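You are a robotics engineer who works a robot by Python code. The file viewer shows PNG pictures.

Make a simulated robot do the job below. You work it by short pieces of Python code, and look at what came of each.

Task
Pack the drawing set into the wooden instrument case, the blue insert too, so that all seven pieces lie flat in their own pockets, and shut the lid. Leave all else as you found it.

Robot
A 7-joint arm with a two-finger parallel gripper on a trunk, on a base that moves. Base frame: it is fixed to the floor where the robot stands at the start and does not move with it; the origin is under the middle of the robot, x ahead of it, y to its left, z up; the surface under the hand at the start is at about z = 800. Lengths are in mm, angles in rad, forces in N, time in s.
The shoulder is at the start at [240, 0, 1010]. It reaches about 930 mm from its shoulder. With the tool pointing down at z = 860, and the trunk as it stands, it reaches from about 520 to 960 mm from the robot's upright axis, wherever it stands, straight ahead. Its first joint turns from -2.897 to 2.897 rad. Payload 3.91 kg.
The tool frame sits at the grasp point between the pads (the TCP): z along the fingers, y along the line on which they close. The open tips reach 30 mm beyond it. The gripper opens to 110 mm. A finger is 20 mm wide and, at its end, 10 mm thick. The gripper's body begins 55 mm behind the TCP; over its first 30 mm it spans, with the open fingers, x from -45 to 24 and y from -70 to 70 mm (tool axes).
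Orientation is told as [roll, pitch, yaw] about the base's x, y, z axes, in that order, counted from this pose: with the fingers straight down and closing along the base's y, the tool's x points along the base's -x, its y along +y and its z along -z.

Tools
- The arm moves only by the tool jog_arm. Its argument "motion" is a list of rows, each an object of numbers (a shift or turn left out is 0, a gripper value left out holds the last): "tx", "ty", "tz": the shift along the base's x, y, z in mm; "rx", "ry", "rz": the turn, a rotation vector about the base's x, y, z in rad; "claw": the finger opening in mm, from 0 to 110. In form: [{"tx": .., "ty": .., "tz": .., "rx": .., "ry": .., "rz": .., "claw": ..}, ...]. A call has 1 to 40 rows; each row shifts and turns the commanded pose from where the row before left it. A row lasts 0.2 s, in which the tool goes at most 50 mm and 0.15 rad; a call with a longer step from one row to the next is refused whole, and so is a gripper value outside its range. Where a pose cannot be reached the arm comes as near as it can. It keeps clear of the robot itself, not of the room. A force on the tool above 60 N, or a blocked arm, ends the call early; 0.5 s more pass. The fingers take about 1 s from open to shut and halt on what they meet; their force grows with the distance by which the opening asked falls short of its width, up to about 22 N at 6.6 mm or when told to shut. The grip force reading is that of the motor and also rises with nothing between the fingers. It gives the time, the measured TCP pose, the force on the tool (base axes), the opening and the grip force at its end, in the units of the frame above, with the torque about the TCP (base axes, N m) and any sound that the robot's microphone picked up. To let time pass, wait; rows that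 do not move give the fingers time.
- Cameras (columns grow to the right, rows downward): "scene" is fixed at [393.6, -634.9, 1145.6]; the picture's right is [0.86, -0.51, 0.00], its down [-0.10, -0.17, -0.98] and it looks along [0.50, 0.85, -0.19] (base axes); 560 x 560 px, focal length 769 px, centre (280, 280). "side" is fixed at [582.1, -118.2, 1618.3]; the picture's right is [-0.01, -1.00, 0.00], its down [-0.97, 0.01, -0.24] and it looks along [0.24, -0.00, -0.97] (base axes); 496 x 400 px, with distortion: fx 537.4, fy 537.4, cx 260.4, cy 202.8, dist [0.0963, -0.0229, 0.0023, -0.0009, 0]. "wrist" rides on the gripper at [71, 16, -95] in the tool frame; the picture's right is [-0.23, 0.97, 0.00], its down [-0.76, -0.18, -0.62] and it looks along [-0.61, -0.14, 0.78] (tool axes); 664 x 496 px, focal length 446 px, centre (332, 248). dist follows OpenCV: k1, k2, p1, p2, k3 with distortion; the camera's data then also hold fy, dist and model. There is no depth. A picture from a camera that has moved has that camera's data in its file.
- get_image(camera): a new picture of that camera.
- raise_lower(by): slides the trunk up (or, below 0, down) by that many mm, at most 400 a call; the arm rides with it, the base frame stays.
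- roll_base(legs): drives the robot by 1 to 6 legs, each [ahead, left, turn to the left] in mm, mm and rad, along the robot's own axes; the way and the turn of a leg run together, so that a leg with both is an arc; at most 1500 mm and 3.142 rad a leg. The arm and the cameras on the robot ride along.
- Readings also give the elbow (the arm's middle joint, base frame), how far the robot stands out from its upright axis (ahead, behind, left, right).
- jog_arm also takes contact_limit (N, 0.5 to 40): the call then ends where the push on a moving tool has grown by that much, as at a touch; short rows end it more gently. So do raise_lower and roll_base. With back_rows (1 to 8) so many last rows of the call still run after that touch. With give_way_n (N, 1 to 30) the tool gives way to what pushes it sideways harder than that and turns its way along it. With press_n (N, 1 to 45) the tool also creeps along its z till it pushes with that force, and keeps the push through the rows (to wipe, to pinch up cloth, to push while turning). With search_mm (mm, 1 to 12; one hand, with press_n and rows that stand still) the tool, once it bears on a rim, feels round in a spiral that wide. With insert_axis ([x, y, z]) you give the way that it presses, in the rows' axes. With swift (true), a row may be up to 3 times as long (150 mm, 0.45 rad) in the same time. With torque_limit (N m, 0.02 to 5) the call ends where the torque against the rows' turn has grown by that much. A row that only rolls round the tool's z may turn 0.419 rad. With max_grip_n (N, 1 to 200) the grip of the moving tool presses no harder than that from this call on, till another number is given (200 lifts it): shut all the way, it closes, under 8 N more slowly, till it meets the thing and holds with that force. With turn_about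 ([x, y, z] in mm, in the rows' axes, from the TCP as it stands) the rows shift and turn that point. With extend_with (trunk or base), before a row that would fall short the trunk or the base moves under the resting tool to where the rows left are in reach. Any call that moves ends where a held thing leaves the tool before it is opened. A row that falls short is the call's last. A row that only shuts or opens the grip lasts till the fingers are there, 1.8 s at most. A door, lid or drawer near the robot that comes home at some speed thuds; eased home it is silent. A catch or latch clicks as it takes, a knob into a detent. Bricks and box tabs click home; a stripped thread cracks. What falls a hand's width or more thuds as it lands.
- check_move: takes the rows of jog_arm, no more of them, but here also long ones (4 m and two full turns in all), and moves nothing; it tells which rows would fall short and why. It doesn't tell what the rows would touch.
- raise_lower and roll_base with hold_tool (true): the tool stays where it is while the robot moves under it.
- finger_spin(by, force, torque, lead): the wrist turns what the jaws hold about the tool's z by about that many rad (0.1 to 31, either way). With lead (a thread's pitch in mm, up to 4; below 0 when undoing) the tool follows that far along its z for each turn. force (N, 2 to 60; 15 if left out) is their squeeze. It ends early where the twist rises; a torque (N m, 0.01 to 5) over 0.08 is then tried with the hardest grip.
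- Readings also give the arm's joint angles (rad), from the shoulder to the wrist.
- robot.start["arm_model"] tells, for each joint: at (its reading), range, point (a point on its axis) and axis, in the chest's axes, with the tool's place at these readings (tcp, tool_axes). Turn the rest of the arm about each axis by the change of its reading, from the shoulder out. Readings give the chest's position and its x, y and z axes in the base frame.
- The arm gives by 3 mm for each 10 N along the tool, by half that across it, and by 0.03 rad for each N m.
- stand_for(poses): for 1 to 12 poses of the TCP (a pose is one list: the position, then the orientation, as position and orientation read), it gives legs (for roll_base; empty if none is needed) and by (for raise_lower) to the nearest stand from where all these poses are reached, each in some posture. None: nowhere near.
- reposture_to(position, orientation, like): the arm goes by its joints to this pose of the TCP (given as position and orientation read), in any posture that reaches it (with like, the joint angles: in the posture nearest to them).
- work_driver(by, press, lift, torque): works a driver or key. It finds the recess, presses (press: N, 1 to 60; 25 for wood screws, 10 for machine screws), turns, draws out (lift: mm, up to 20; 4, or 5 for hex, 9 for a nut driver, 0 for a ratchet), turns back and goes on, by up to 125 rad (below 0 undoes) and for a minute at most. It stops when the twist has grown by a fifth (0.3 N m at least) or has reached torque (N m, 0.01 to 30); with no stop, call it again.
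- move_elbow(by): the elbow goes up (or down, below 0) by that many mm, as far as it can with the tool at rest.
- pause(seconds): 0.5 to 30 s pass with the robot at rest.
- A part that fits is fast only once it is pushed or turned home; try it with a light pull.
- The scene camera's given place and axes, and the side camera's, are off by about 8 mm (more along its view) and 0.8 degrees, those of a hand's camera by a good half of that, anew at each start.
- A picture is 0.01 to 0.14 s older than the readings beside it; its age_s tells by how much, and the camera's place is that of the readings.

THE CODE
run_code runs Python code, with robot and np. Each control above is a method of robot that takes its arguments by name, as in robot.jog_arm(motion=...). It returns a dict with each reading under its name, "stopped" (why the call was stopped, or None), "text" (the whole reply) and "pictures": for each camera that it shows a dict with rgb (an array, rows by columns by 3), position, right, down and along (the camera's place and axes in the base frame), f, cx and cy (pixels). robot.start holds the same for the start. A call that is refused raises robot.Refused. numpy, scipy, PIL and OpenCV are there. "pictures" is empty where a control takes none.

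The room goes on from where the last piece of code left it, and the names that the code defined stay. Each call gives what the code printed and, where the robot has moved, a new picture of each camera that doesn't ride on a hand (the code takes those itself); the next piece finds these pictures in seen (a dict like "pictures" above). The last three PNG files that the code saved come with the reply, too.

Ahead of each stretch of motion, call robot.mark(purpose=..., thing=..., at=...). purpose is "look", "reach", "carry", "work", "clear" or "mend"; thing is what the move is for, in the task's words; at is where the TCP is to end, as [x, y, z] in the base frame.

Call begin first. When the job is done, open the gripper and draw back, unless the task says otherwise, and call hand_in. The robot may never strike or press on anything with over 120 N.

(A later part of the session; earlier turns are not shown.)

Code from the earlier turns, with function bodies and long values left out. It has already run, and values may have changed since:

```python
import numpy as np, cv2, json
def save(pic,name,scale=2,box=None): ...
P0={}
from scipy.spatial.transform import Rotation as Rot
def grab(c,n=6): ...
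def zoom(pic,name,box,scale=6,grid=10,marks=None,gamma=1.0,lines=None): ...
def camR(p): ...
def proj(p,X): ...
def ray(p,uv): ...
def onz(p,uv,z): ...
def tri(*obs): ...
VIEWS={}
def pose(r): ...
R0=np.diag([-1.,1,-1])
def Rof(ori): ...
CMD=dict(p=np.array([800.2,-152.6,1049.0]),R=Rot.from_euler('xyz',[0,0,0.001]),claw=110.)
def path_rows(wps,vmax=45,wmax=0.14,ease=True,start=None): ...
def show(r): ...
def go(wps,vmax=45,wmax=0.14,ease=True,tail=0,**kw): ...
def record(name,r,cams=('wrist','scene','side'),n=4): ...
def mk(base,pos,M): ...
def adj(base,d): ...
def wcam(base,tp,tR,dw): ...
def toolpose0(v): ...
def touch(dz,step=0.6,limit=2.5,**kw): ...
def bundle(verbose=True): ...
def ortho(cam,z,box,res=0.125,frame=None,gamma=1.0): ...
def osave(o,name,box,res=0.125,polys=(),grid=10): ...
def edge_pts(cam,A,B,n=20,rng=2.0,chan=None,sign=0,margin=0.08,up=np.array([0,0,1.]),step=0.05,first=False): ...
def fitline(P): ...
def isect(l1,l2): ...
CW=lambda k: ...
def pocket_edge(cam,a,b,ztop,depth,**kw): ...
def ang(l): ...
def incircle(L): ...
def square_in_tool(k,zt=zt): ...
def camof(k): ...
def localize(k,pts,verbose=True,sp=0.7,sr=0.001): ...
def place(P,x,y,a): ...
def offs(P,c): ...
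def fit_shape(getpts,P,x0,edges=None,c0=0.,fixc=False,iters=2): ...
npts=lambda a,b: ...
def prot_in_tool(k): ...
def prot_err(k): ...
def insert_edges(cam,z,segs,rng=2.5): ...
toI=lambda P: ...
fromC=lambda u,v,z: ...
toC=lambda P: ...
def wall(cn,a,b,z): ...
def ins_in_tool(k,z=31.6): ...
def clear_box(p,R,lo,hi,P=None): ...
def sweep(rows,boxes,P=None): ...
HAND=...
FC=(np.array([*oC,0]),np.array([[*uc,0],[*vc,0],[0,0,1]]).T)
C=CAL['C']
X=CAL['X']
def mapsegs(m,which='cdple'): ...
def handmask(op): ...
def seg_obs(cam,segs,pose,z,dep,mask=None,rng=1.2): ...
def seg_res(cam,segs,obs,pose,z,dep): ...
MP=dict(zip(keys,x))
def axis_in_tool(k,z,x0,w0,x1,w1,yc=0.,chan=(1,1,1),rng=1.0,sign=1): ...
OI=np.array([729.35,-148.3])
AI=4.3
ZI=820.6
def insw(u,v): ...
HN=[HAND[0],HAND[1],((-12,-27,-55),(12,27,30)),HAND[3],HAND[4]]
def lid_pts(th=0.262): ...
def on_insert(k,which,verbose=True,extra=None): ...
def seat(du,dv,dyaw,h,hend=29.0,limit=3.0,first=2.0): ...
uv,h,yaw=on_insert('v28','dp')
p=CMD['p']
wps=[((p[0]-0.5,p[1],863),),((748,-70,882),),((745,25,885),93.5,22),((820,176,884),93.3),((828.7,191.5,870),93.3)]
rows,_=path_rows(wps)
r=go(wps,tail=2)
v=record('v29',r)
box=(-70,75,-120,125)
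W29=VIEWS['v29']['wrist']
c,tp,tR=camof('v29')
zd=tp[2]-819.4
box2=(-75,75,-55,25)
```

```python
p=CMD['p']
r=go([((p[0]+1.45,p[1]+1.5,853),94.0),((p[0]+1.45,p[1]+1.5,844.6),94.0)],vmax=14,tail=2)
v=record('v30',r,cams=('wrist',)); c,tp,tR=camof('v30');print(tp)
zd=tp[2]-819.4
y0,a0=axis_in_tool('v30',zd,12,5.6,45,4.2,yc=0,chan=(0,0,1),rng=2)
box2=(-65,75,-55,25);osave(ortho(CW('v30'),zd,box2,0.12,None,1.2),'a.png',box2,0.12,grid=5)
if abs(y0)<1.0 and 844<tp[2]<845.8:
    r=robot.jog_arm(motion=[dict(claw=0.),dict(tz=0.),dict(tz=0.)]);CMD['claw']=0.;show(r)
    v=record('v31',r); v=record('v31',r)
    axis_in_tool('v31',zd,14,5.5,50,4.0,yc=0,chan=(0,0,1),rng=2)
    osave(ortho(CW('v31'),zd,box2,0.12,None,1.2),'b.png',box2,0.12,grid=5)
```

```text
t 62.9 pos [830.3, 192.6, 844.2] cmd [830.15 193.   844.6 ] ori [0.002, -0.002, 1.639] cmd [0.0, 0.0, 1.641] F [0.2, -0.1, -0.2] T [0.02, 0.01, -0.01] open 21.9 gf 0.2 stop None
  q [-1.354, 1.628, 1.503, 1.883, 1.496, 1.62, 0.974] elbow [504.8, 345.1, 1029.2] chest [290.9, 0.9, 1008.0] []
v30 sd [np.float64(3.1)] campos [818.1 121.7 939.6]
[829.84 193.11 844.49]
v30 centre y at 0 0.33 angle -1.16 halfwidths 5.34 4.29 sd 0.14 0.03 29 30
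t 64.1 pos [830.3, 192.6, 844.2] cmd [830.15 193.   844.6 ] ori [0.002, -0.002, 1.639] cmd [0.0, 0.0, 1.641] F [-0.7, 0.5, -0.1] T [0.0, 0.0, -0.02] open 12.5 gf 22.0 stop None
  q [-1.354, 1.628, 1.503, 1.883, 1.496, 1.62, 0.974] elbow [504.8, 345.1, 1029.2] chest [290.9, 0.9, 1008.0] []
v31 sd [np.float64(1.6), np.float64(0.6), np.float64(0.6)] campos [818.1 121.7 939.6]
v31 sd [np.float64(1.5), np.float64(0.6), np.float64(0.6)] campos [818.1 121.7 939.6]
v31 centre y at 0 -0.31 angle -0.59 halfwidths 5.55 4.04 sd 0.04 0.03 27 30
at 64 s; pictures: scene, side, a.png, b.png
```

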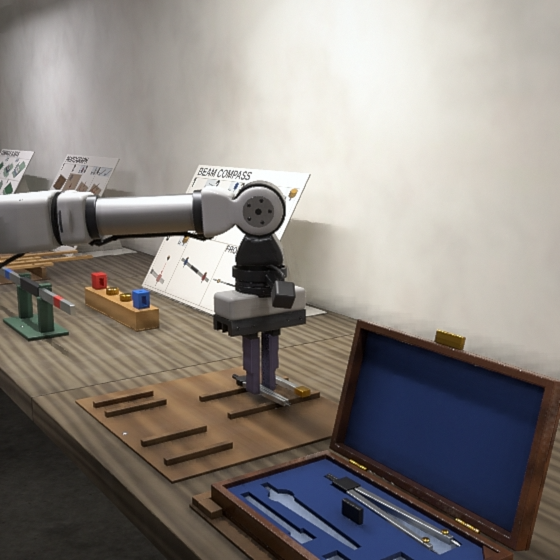

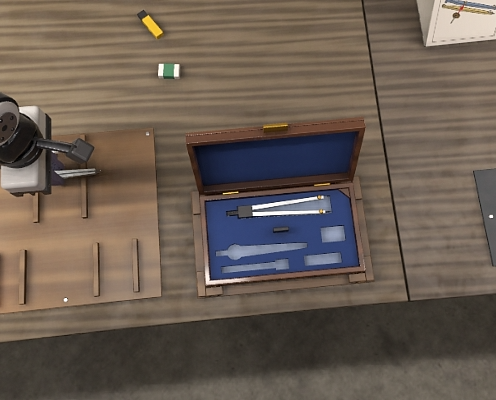

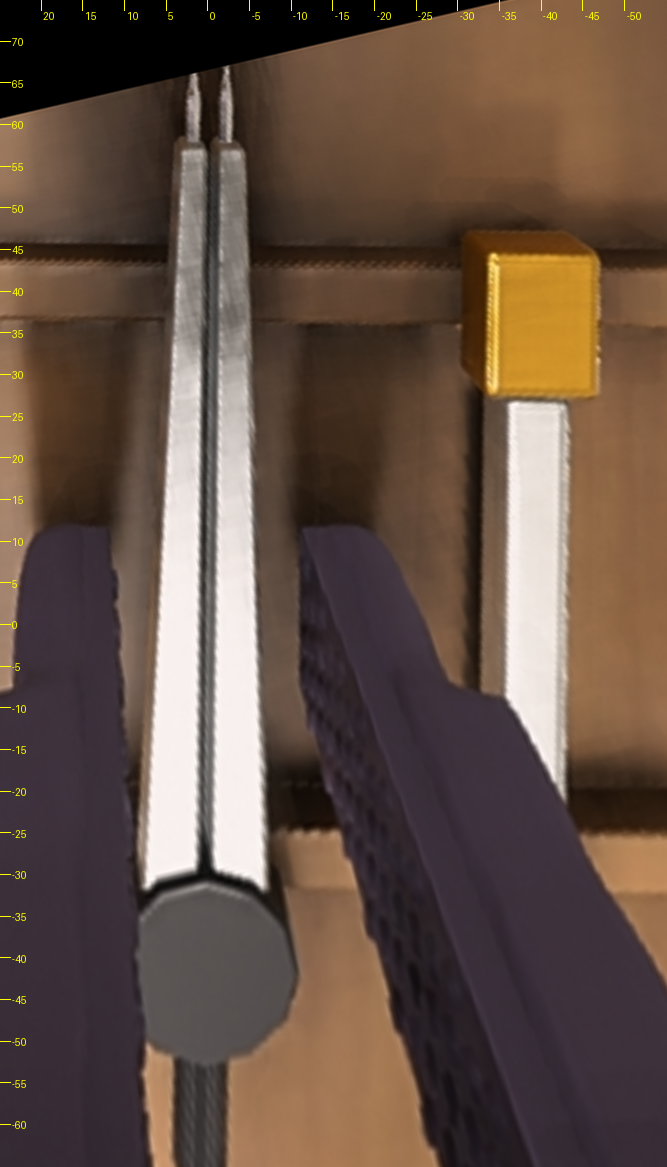

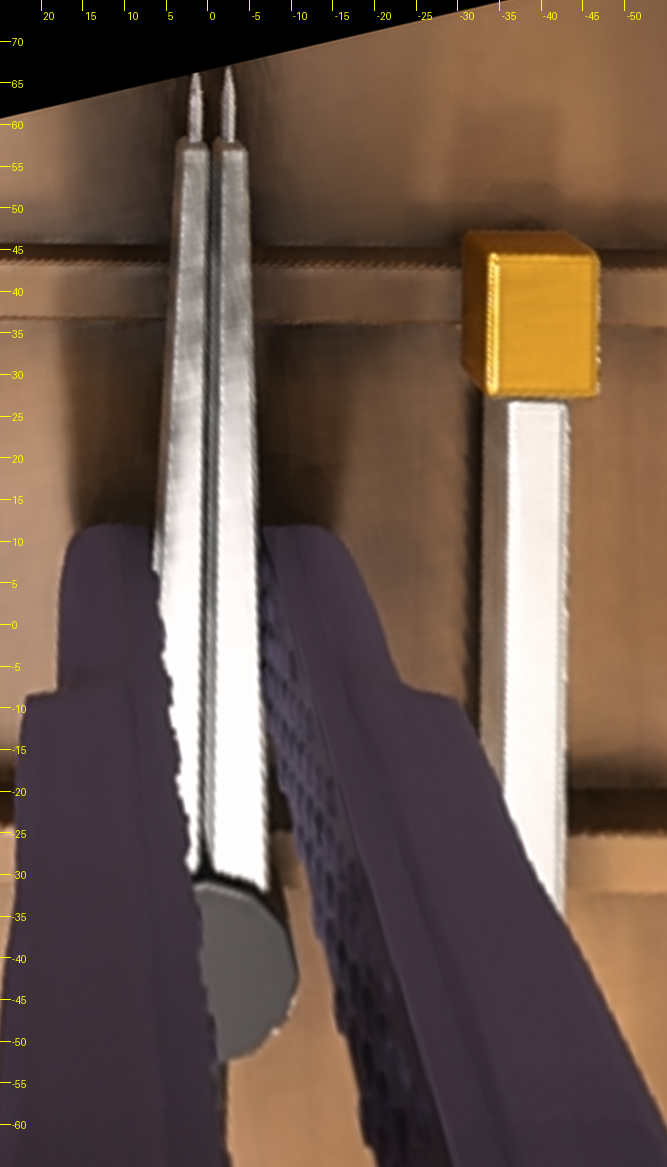

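```python
t=insw(-21.3,29.4);print(t)
p=CMD['p']
wps=[((p[0],p[1],862),),((p[0]-18,p[1]-20,880),),((730,20,882),93.8),((t[0],t[1]+18,878),93.8),((t[0],t[1],858),93.8)]
rows,_=path_rows(wps);print(sweep(rows+[dict(tz=-8)],HN),sweep(rows,[((-70,-12,24),(68,12,34))]))
robot.mark(purpose='carry',thing='dividers',at=[t[0],t[1],850.6])
r=go(wps,tail=2)
v=record('v32',r); v=record('v32',r); save(v['wrist'],'a.png',2)
uv,h,yaw=on_insert('v32','p')
axis_in_tool('v32',zd,14,5.5,50,4.0,yc=0,chan=(1,1,0),rng=1.2)
box2=(-65,75,-25,45);osave(ortho(CW('v32'),zd,box2,0.12,None,0.8),'b.png',box2,0.12,grid=5)
zoom(v['scene'],'c.png',(230,450,420,560),7,gamma=0.6)
```

```text
[ 705.91 -120.58]
[98, 72, 42, 37, 49, 37, 35, 43, 55, 65, 64] [146, 118, 83, 49, 33, 36, 54, 64, 73, 79]
t 66.6 pos [707.5, -121.6, 859.2] cmd [ 705.91 -120.58  858.  ] ori [0.0, -0.002, 1.639] cmd [0.0, 0.0, 1.637] F [-0.5, 0.0, 0.0] T [-0.02, -0.01, 0.01] open 12.5 gf 22.5 stop None
  q [-0.824, 1.759, 1.463, 2.349, 1.36, 1.517, -0.023] elbow [657.3, 234.0, 1078.2] chest [291.8, 1.2, 1007.4] []
v32 sd [np.float64(3.3), np.float64(0.6), np.float64(0.6)] campos [ 693.5 -193.9  953.8]
v32 sd [np.float64(2.4), np.float64(0.6), np.float64(0.6)] campos [ 693.5 -193.9  953.8]
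v32 tcp [ 706.02 -121.35  858.7 ] insert seen at [ 729.02 -146.25    4.36  820.7 ] sd [0.05 0.18 0.05 0.43] n 51 med 0.043 
   => u,v [-21.04  26.58] h 37.99 yaw 89.46
v32 centre y at 0 0.01 angle -0.7 halfwidths 5.35 3.86 sd 0.04 0.03 29 28
at 67 s; pictures: scene, side, a.png, b.png, c.png
```

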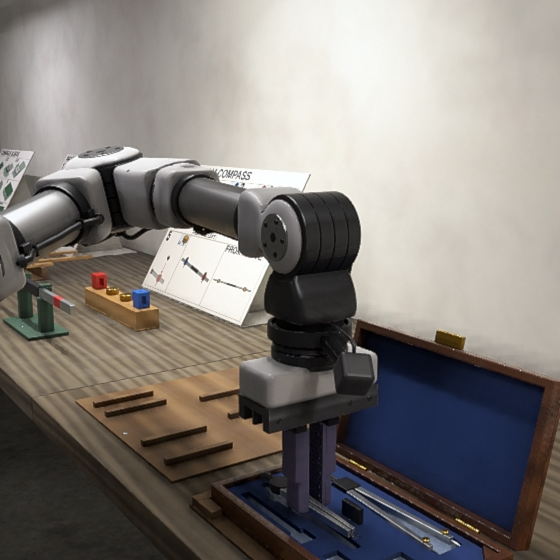

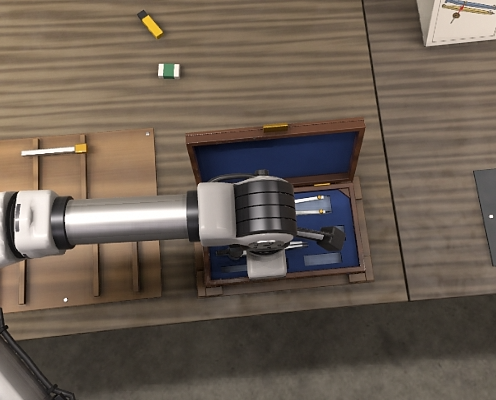

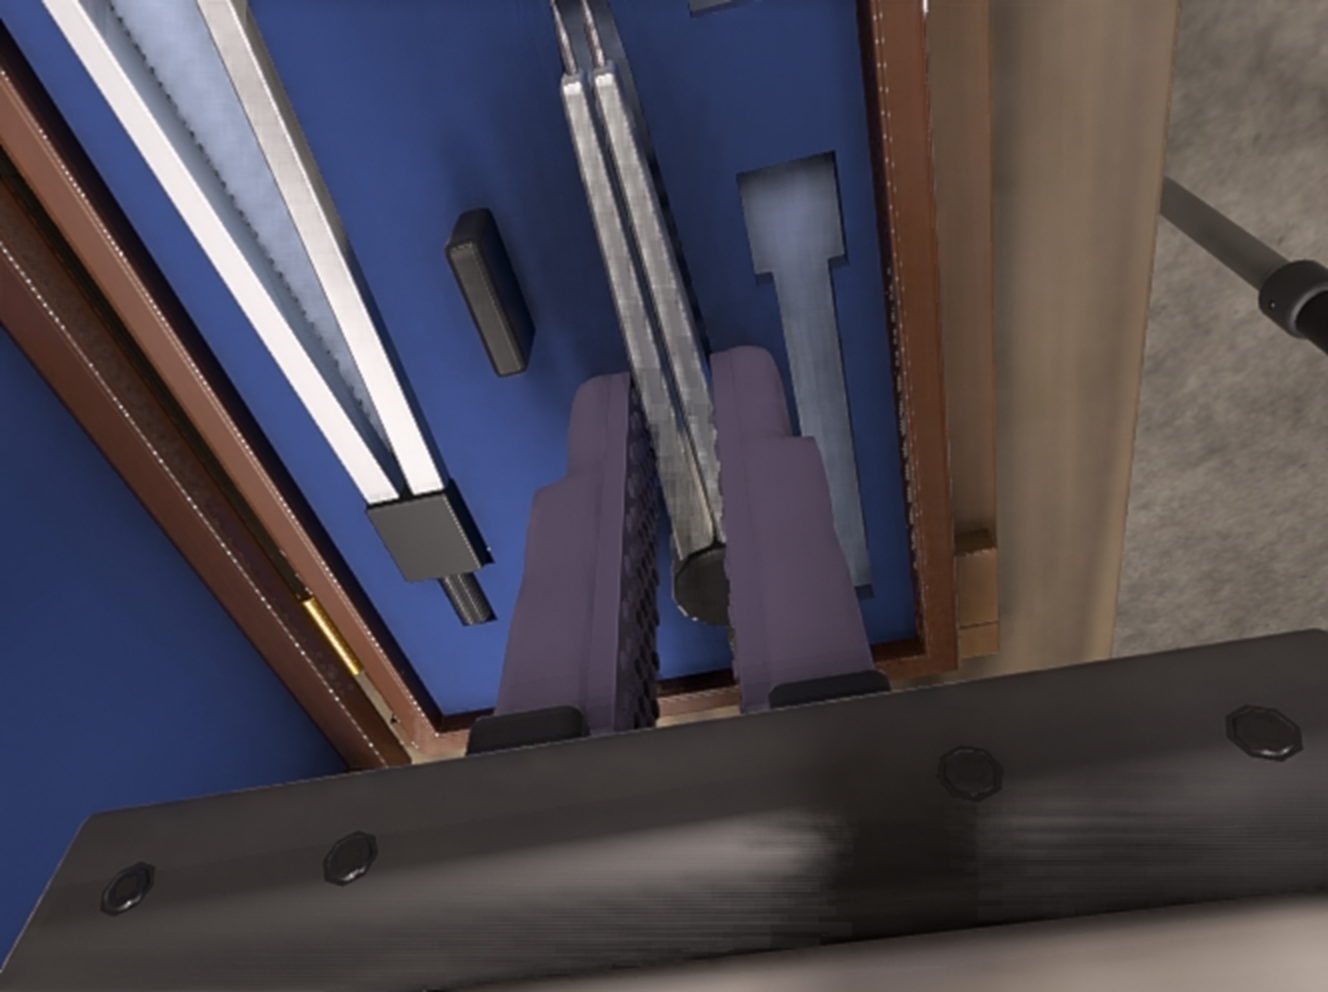

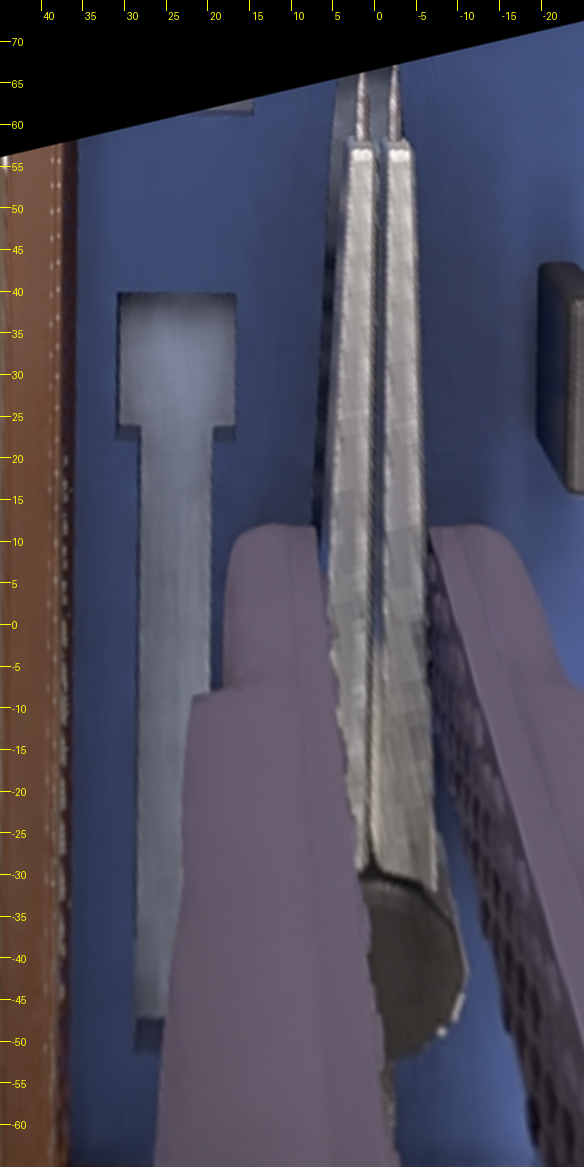

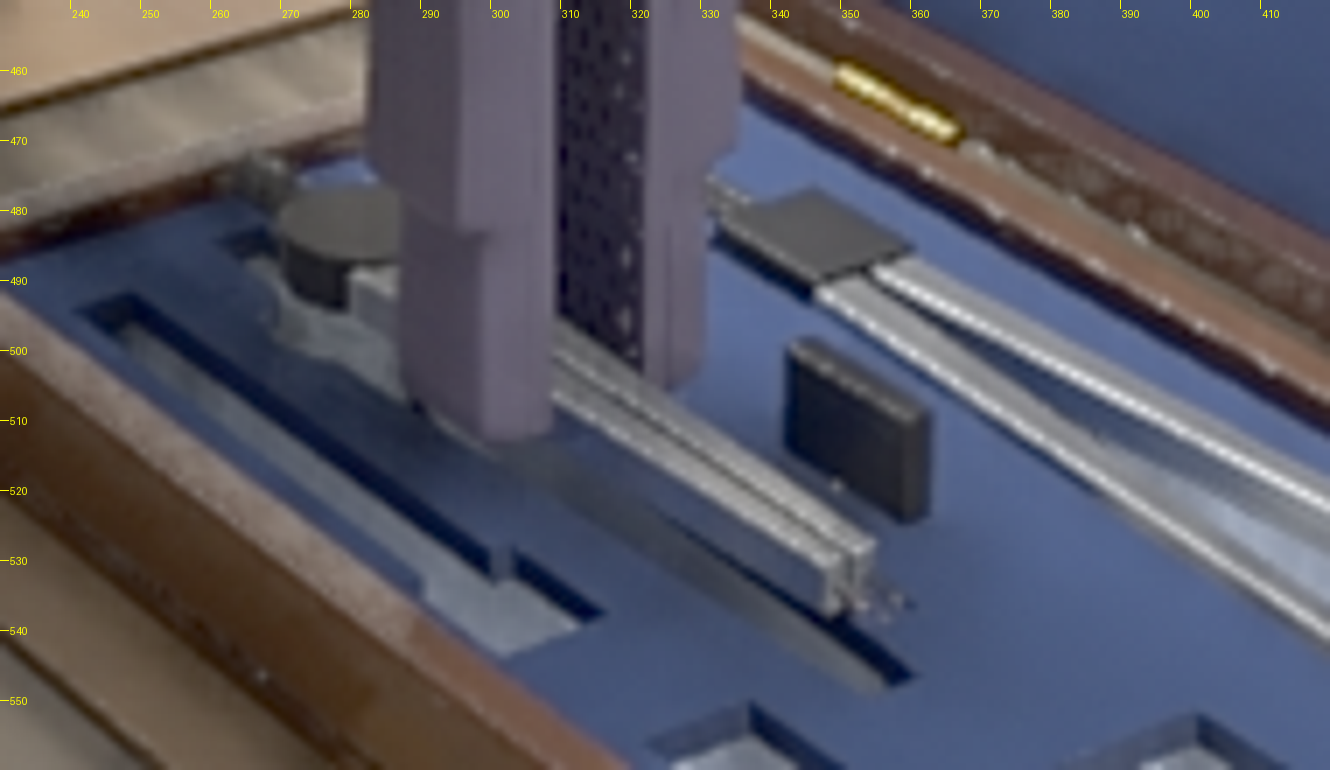

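```python
W32=VIEWS['v32']['wrist']
zoom(W32,'a.png',(330,0,450,155),8,gamma=0.55)
zoom(W32,'b.png',(170,240,470,375),4.5,gamma=0.55)
```

```text
at 67 s; pictures: a.png, b.png
```

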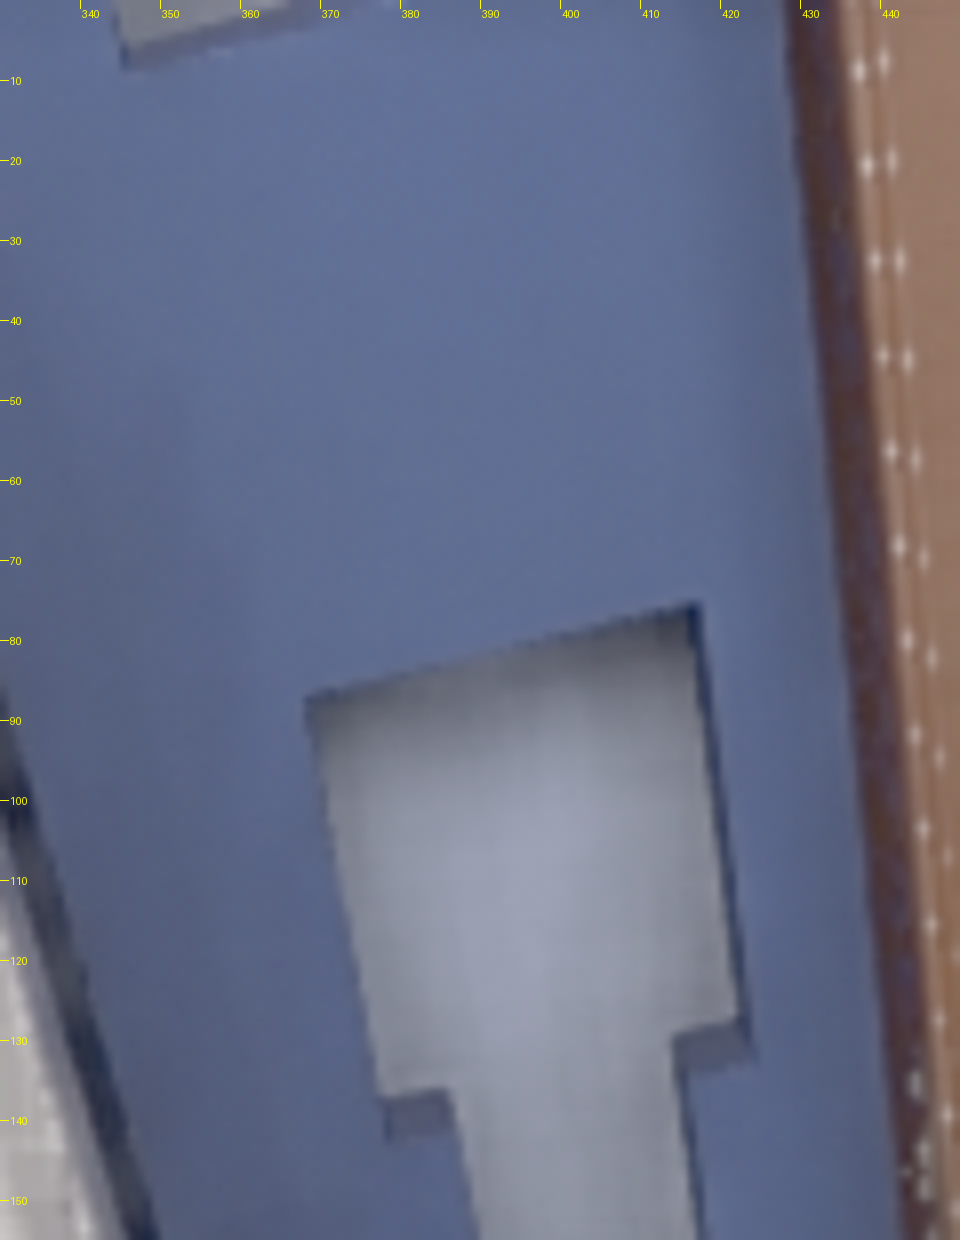

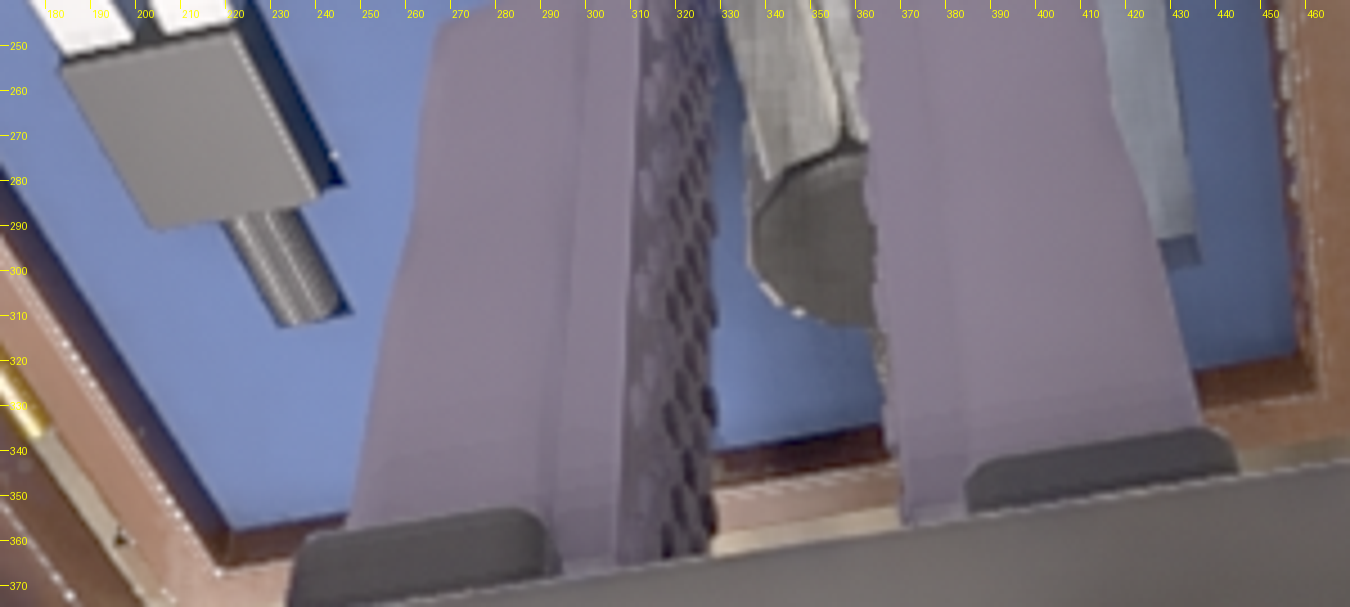

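```python
m=MP
def on_insert_pts(k,pts):
    tp,tR=localize(k,[((*insw(*q),ZI),uv) for q,uv in pts],sp=1.2,sr=0.0015)
    uv=place([tp[:2]-OI],0,0,-AI)[0];yaw=Rot.from_matrix(tR@R0).as_euler('xyz',degrees=True)[2]-AI
    print('   => u,v',uv,'h',round(tp[2]-ZI,2),'yaw',round(yaw,2));return uv,tp[2]-ZI,yaw
uv,h,yaw=on_insert_pts('v32',[((m['lu']+m['lw'],m['l0']),(345.3,9)),((m['pu']+m['pw1'],m['p2']),(368,87)),((m['pu']-m['pw1'],m['p2']),(417.8,75.2)),((m['pu']+m['pw1'],m['p1']),(378.3,143)),((m['pu']-m['pw1'],m['p1']),(424.3,132.7)),((m['pu']-m['pw0'],m['p0']),(436.7,298.7)),((m['cu']-m['cw1'],m['c1']),(247.3,281.3)),((m['cu']-m['cw0'],m['c0']),(248.7,309.7))])
```

```text
v32 tcp [ 706.16 -121.73  858.54] d [ 0.15 -0.39 -0.16] [ 0.33 -0.   -0.62] res px [ 0.74 -0.15  0.13  0.66 -0.8   0.57  0.24 -0.74 -0.5  -0.62  0.45  0.29 -0.23 -0.25 -0.19  0.14] rpy [ 0.05 -0.1  93.79]
   => u,v [-21.13  28.23] h 37.94 yaw 89.49
at 67 s; pictures: none, as the robot has not moved
```

```python
r=seat(0.0,1.2,-0.1,h)
v=record('v33',r);VIEWS['v33']['loaded']=True
print(camof('v33')[1][2]-ZI)
zoom(v['scene'],'b.png',(230,450,420,560),7,gamma=0.6)
zoom(v['wrist'],'a.png',(230,0,470,340),4,gamma=0.6)
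```

```text
t 68.9 pos [705.5, -119.4, 850.2] cmd [ 705.82 -119.38  849.06] ori [0.002, 0.0, 1.639] cmd [0.0, 0.0, 1.635] F [-1.1, -1.2, 1.2] T [-0.02, -0.04, 0.0] open 12.5 gf 22.3 stop None
  q [-0.829, 1.751, 1.485, 2.356, 1.382, 1.504, -0.024] elbow [660.7, 240.0, 1076.5] chest [291.9, 1.2, 1007.4] []
v33 sd [np.float64(1.9), np.float64(0.6), np.float64(0.6)] campos [ 694.7 -192.3  945.1]
29.55546909785835
at 69 s; pictures: scene, side, b.png, a.png
```

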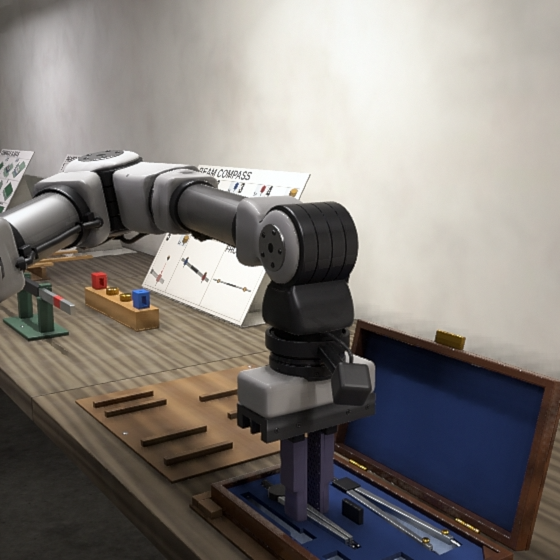

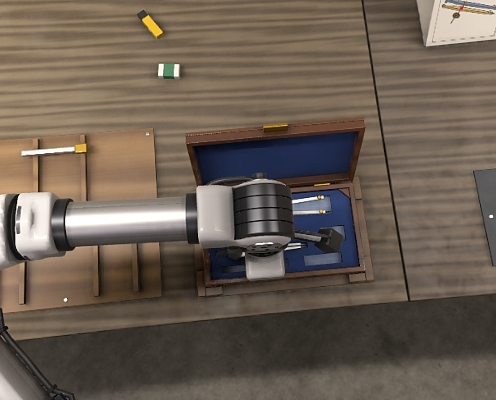

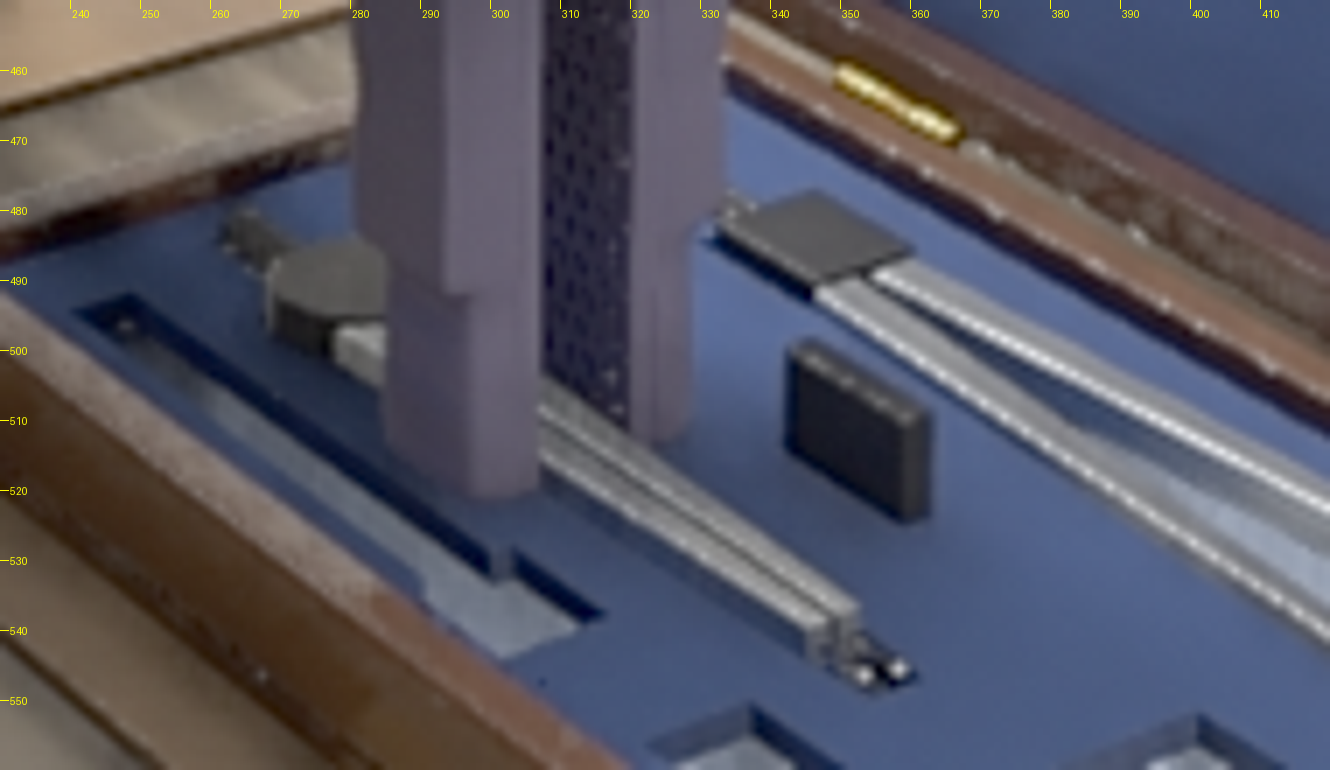

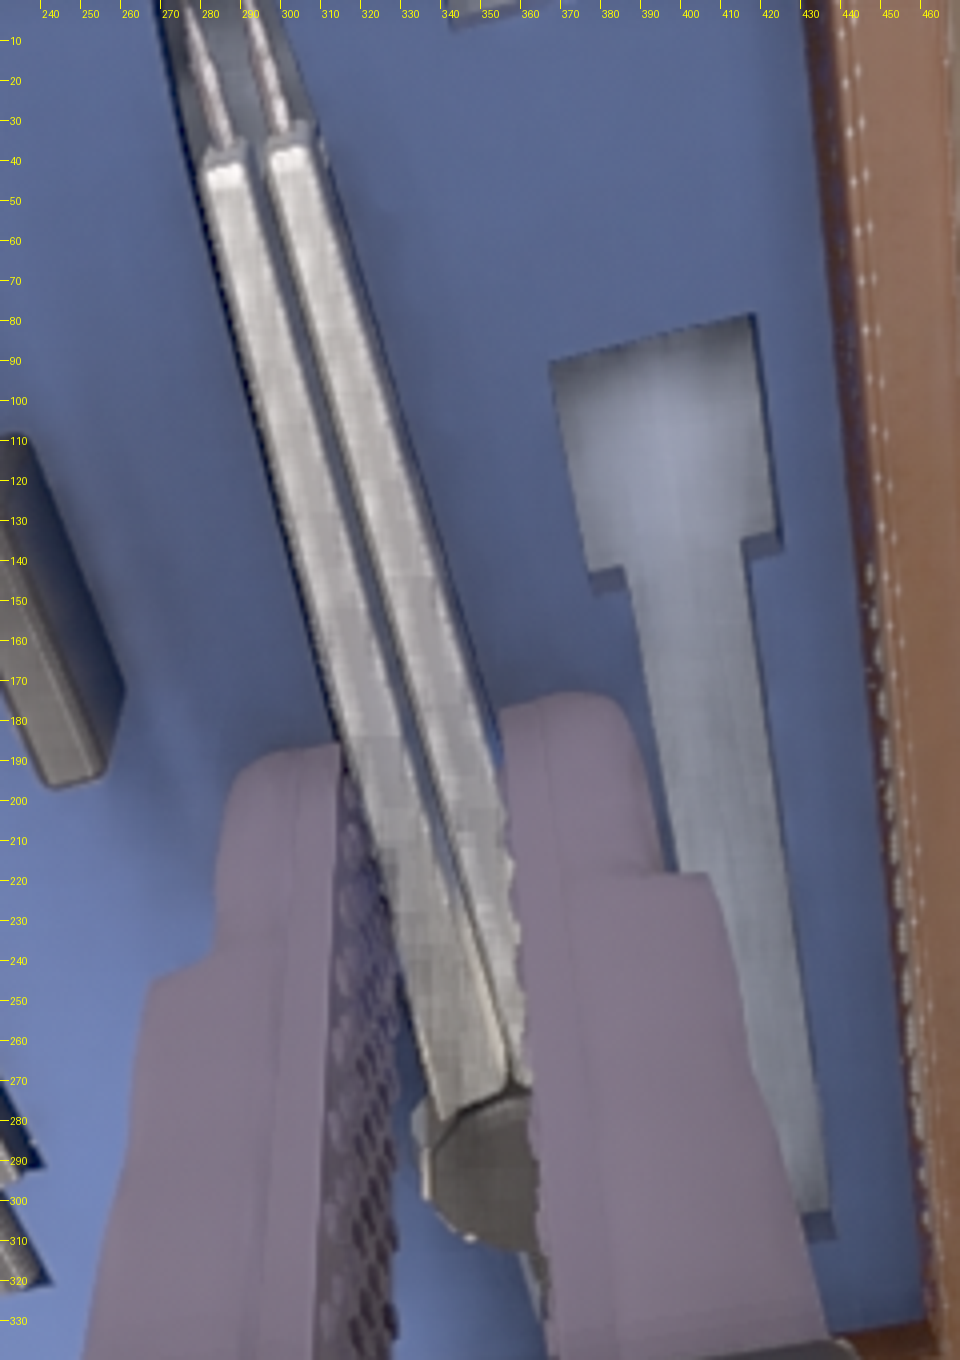

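```python
robot.mark(purpose='clear',thing='dividers',at=[706,-115,872])
r=robot.jog_arm(motion=[dict(tz=1.0,claw=17.),dict(tz=0.)]);CMD['claw']=17.;CMD['p'][2]+=1.0
robot.mark(purpose='reach',thing='ruling pen',at=[868.6,200.2,845])
p=CMD['p']
wps=[((p[0],p[1],868),),((712,-85,888),82,110),((745,50,895),45,110),((850,185,890),8),((868.6,199.5,872),4.7)]
HW=[((-24,-71,-110),(24,71,-55)),HAND[1],((-12,-71,-55),(12,71,30)),HAND[3],HAND[4]]
rows,_=path_rows(wps);print(sweep(rows,HW),robot.check_move(motion=rows+[dict(tz=-27.)])['text'])
r=go(wps,tail=2)
v=record('v34',r); v=record('v34',r); save(v['wrist'],'a.png',2)
zoom(v['scene'],'b.png',(230,450,490,560),5,gamma=0.6)
c,tp,tR=camof('v34');zq=tp[2]-819.7
box2=(-25,25,-70,70);osave(ortho(CW('v34'),zq,box2,0.11,None,1.1),'c.png',box2,0.11,grid=5)
```

```text
[21, 22, 25, 18, 3, 1, 9, 22, 43, 63, 89, 116, 140] every row is in reach
t 73.2 pos [870.5, 197.7, 874.3] cmd [868.6 199.5 872. ] ori [0.002, 0.004, 0.086] cmd [0.0, 0.0, 0.082] F [-0.2, 0.1, -0.3] T [-0.01, 0.01, 0.04] open 110.2 gf 0.0 stop None
  q [-1.253, 1.641, 1.447, 1.723, 1.484, 1.686, 2.58] elbow [535.1, 334.1, 1036.9] chest [292.0, 1.2, 1007.0] []
v34 sd [np.float64(5.1), np.float64(0.6), np.float64(0.6)] campos [797.4 206.9 968.8]
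v34 sd [np.float64(0.8), np.float64(0.6), np.float64(0.6)] campos [797.4 206.9 968.8]
at 73 s; pictures: scene, side, a.png, b.png, c.png
```

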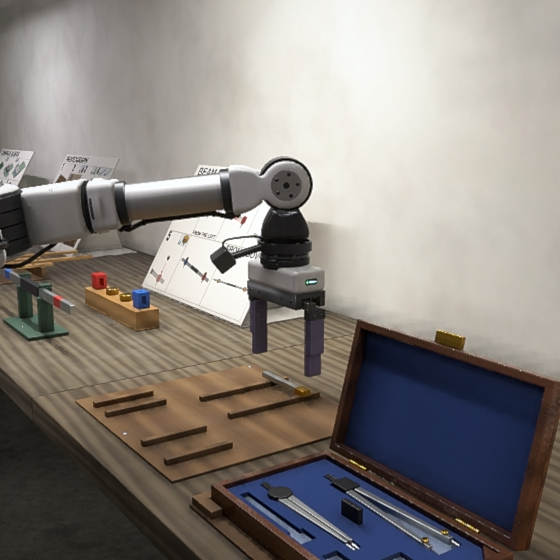

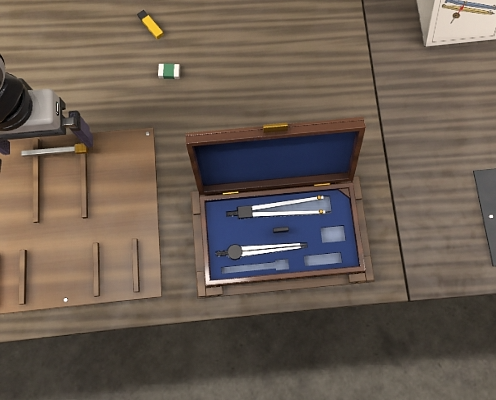

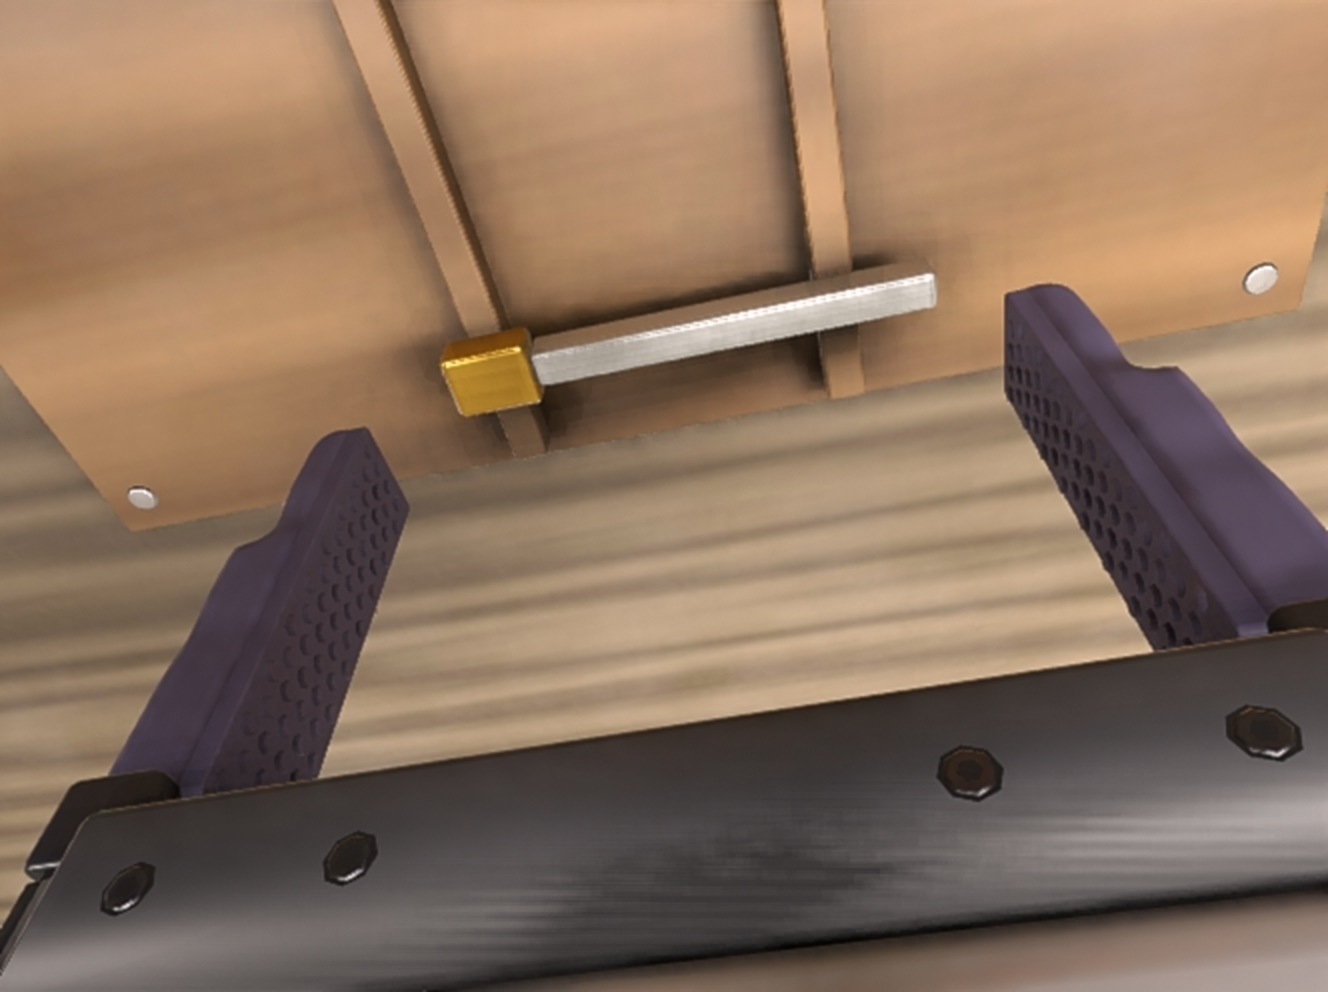

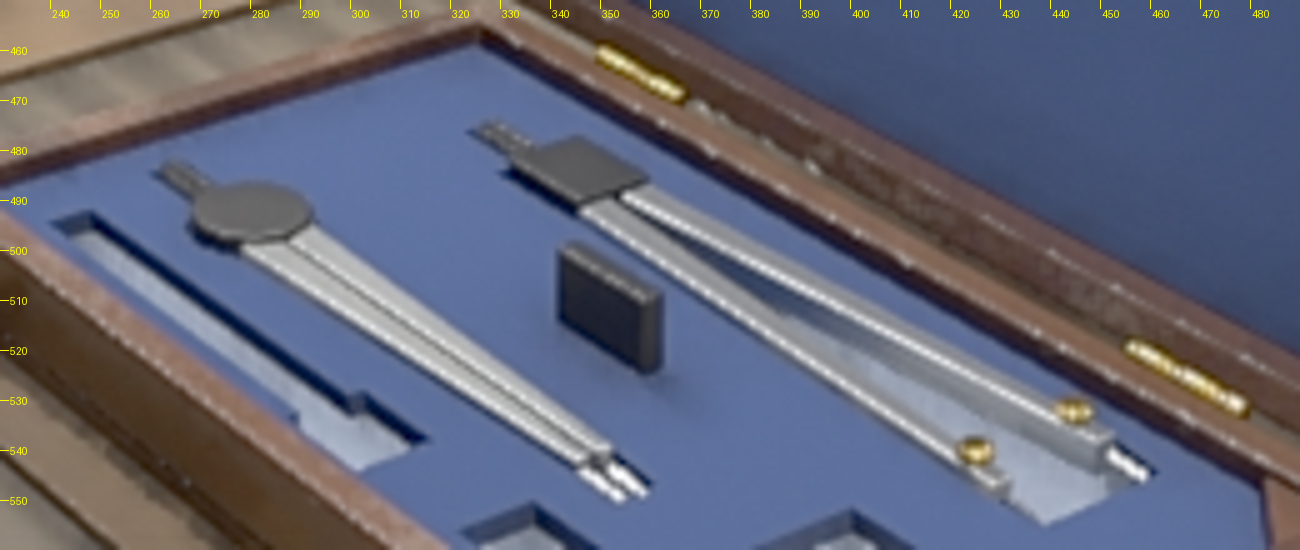

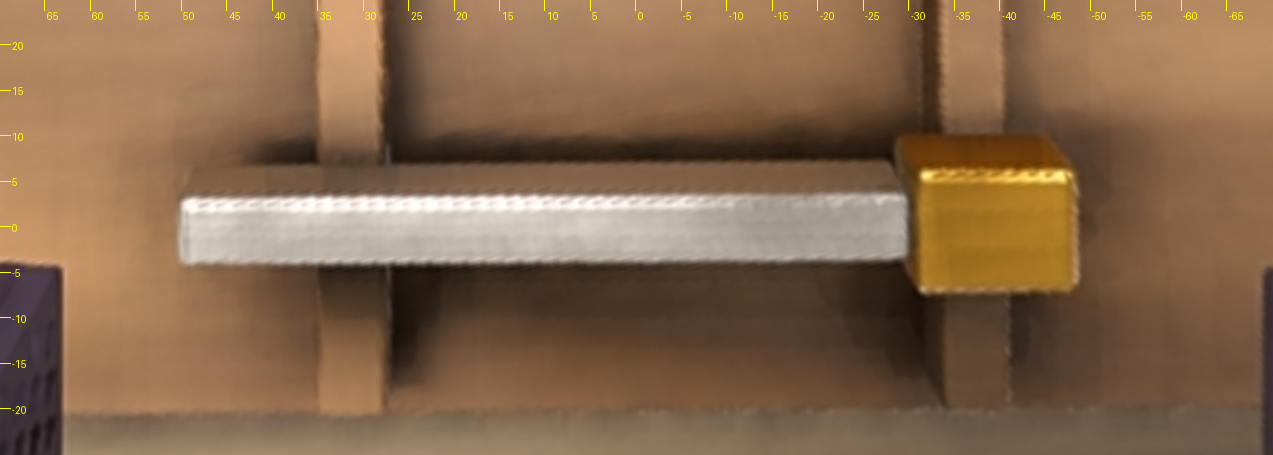

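```python
def shift(a,b,box):
    f=lambda p:np.asarray(p['rgb'],np.float32)[box[1]:box[3],box[0]:box[2]].mean(2)
    return np.round(cv2.phaseCorrelate(f(a),f(b))[0],2)
print('lid shift px',shift(P0['scene'],v['scene'],(420,320,480,365)),shift(P0['side'],v['side'],(335,112,375,150)))
print(tp,Rot.from_matrix(tR@R0).as_euler('xyz',degrees=True))
p=CMD['p'];d=tR@[-0.2,1.0,0]
r=go([((p[0]+d[0]+0.5,p[1]+d[1]-0.5,853),5.0),((p[0]+d[0]+0.5,p[1]+d[1]-0.5,844.6),5.0)],vmax=14,tail=2)
v=record('v35',r); c,tp,tR=camof('v35');print(tp,Rot.from_matrix(tR@R0).as_euler('xyz',degrees=True),{n:proj(c,X[n]) for n in ['pinBR','pinBL','penEndN','penEndF']})
zq=tp[2]-819.7
osave(ortho(CW('v35'),zq,box2,0.11,None,1.1),'c.png',box2,0.11,grid=5);save(v['wrist'],'a.png',2)
```

```text
lid shift px [-0.06  0.55] [-0.1   0.01]
[869.46 198.07 873.31] [0.06 0.12 4.82]
t 74.3 pos [870.6, 200.3, 844.0] cmd [869.22 200.01 844.6 ] ori [0.002, 0.002, 0.086] cmd [0.0, 0.0, 0.087] F [-0.1, -0.2, 0.0] T [0.0, 0.0, 0.01] open 110.2 gf 0.1 stop None
  q [-1.258, 1.606, 1.489, 1.733, 1.524, 1.649, 2.58] elbow [536.9, 333.8, 1022.2] chest [291.9, 1.2, 1007.0] []
v35 sd [np.float64(5.9), np.float64(0.6), np.float64(0.6)] campos [796.5 208.6 940. ]
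[869.42 199.72 844.49] [0.09 0.09 4.9 ] {'pinBR': array([ 36.99, 286.59]), 'pinBL': array([668.06, 170.61]), 'penEndN': array([483.75, 171.43]), 'penEndF': array([484.07, 190.01])}
at 74 s; pictures: scene, side, c.png, a.png
```

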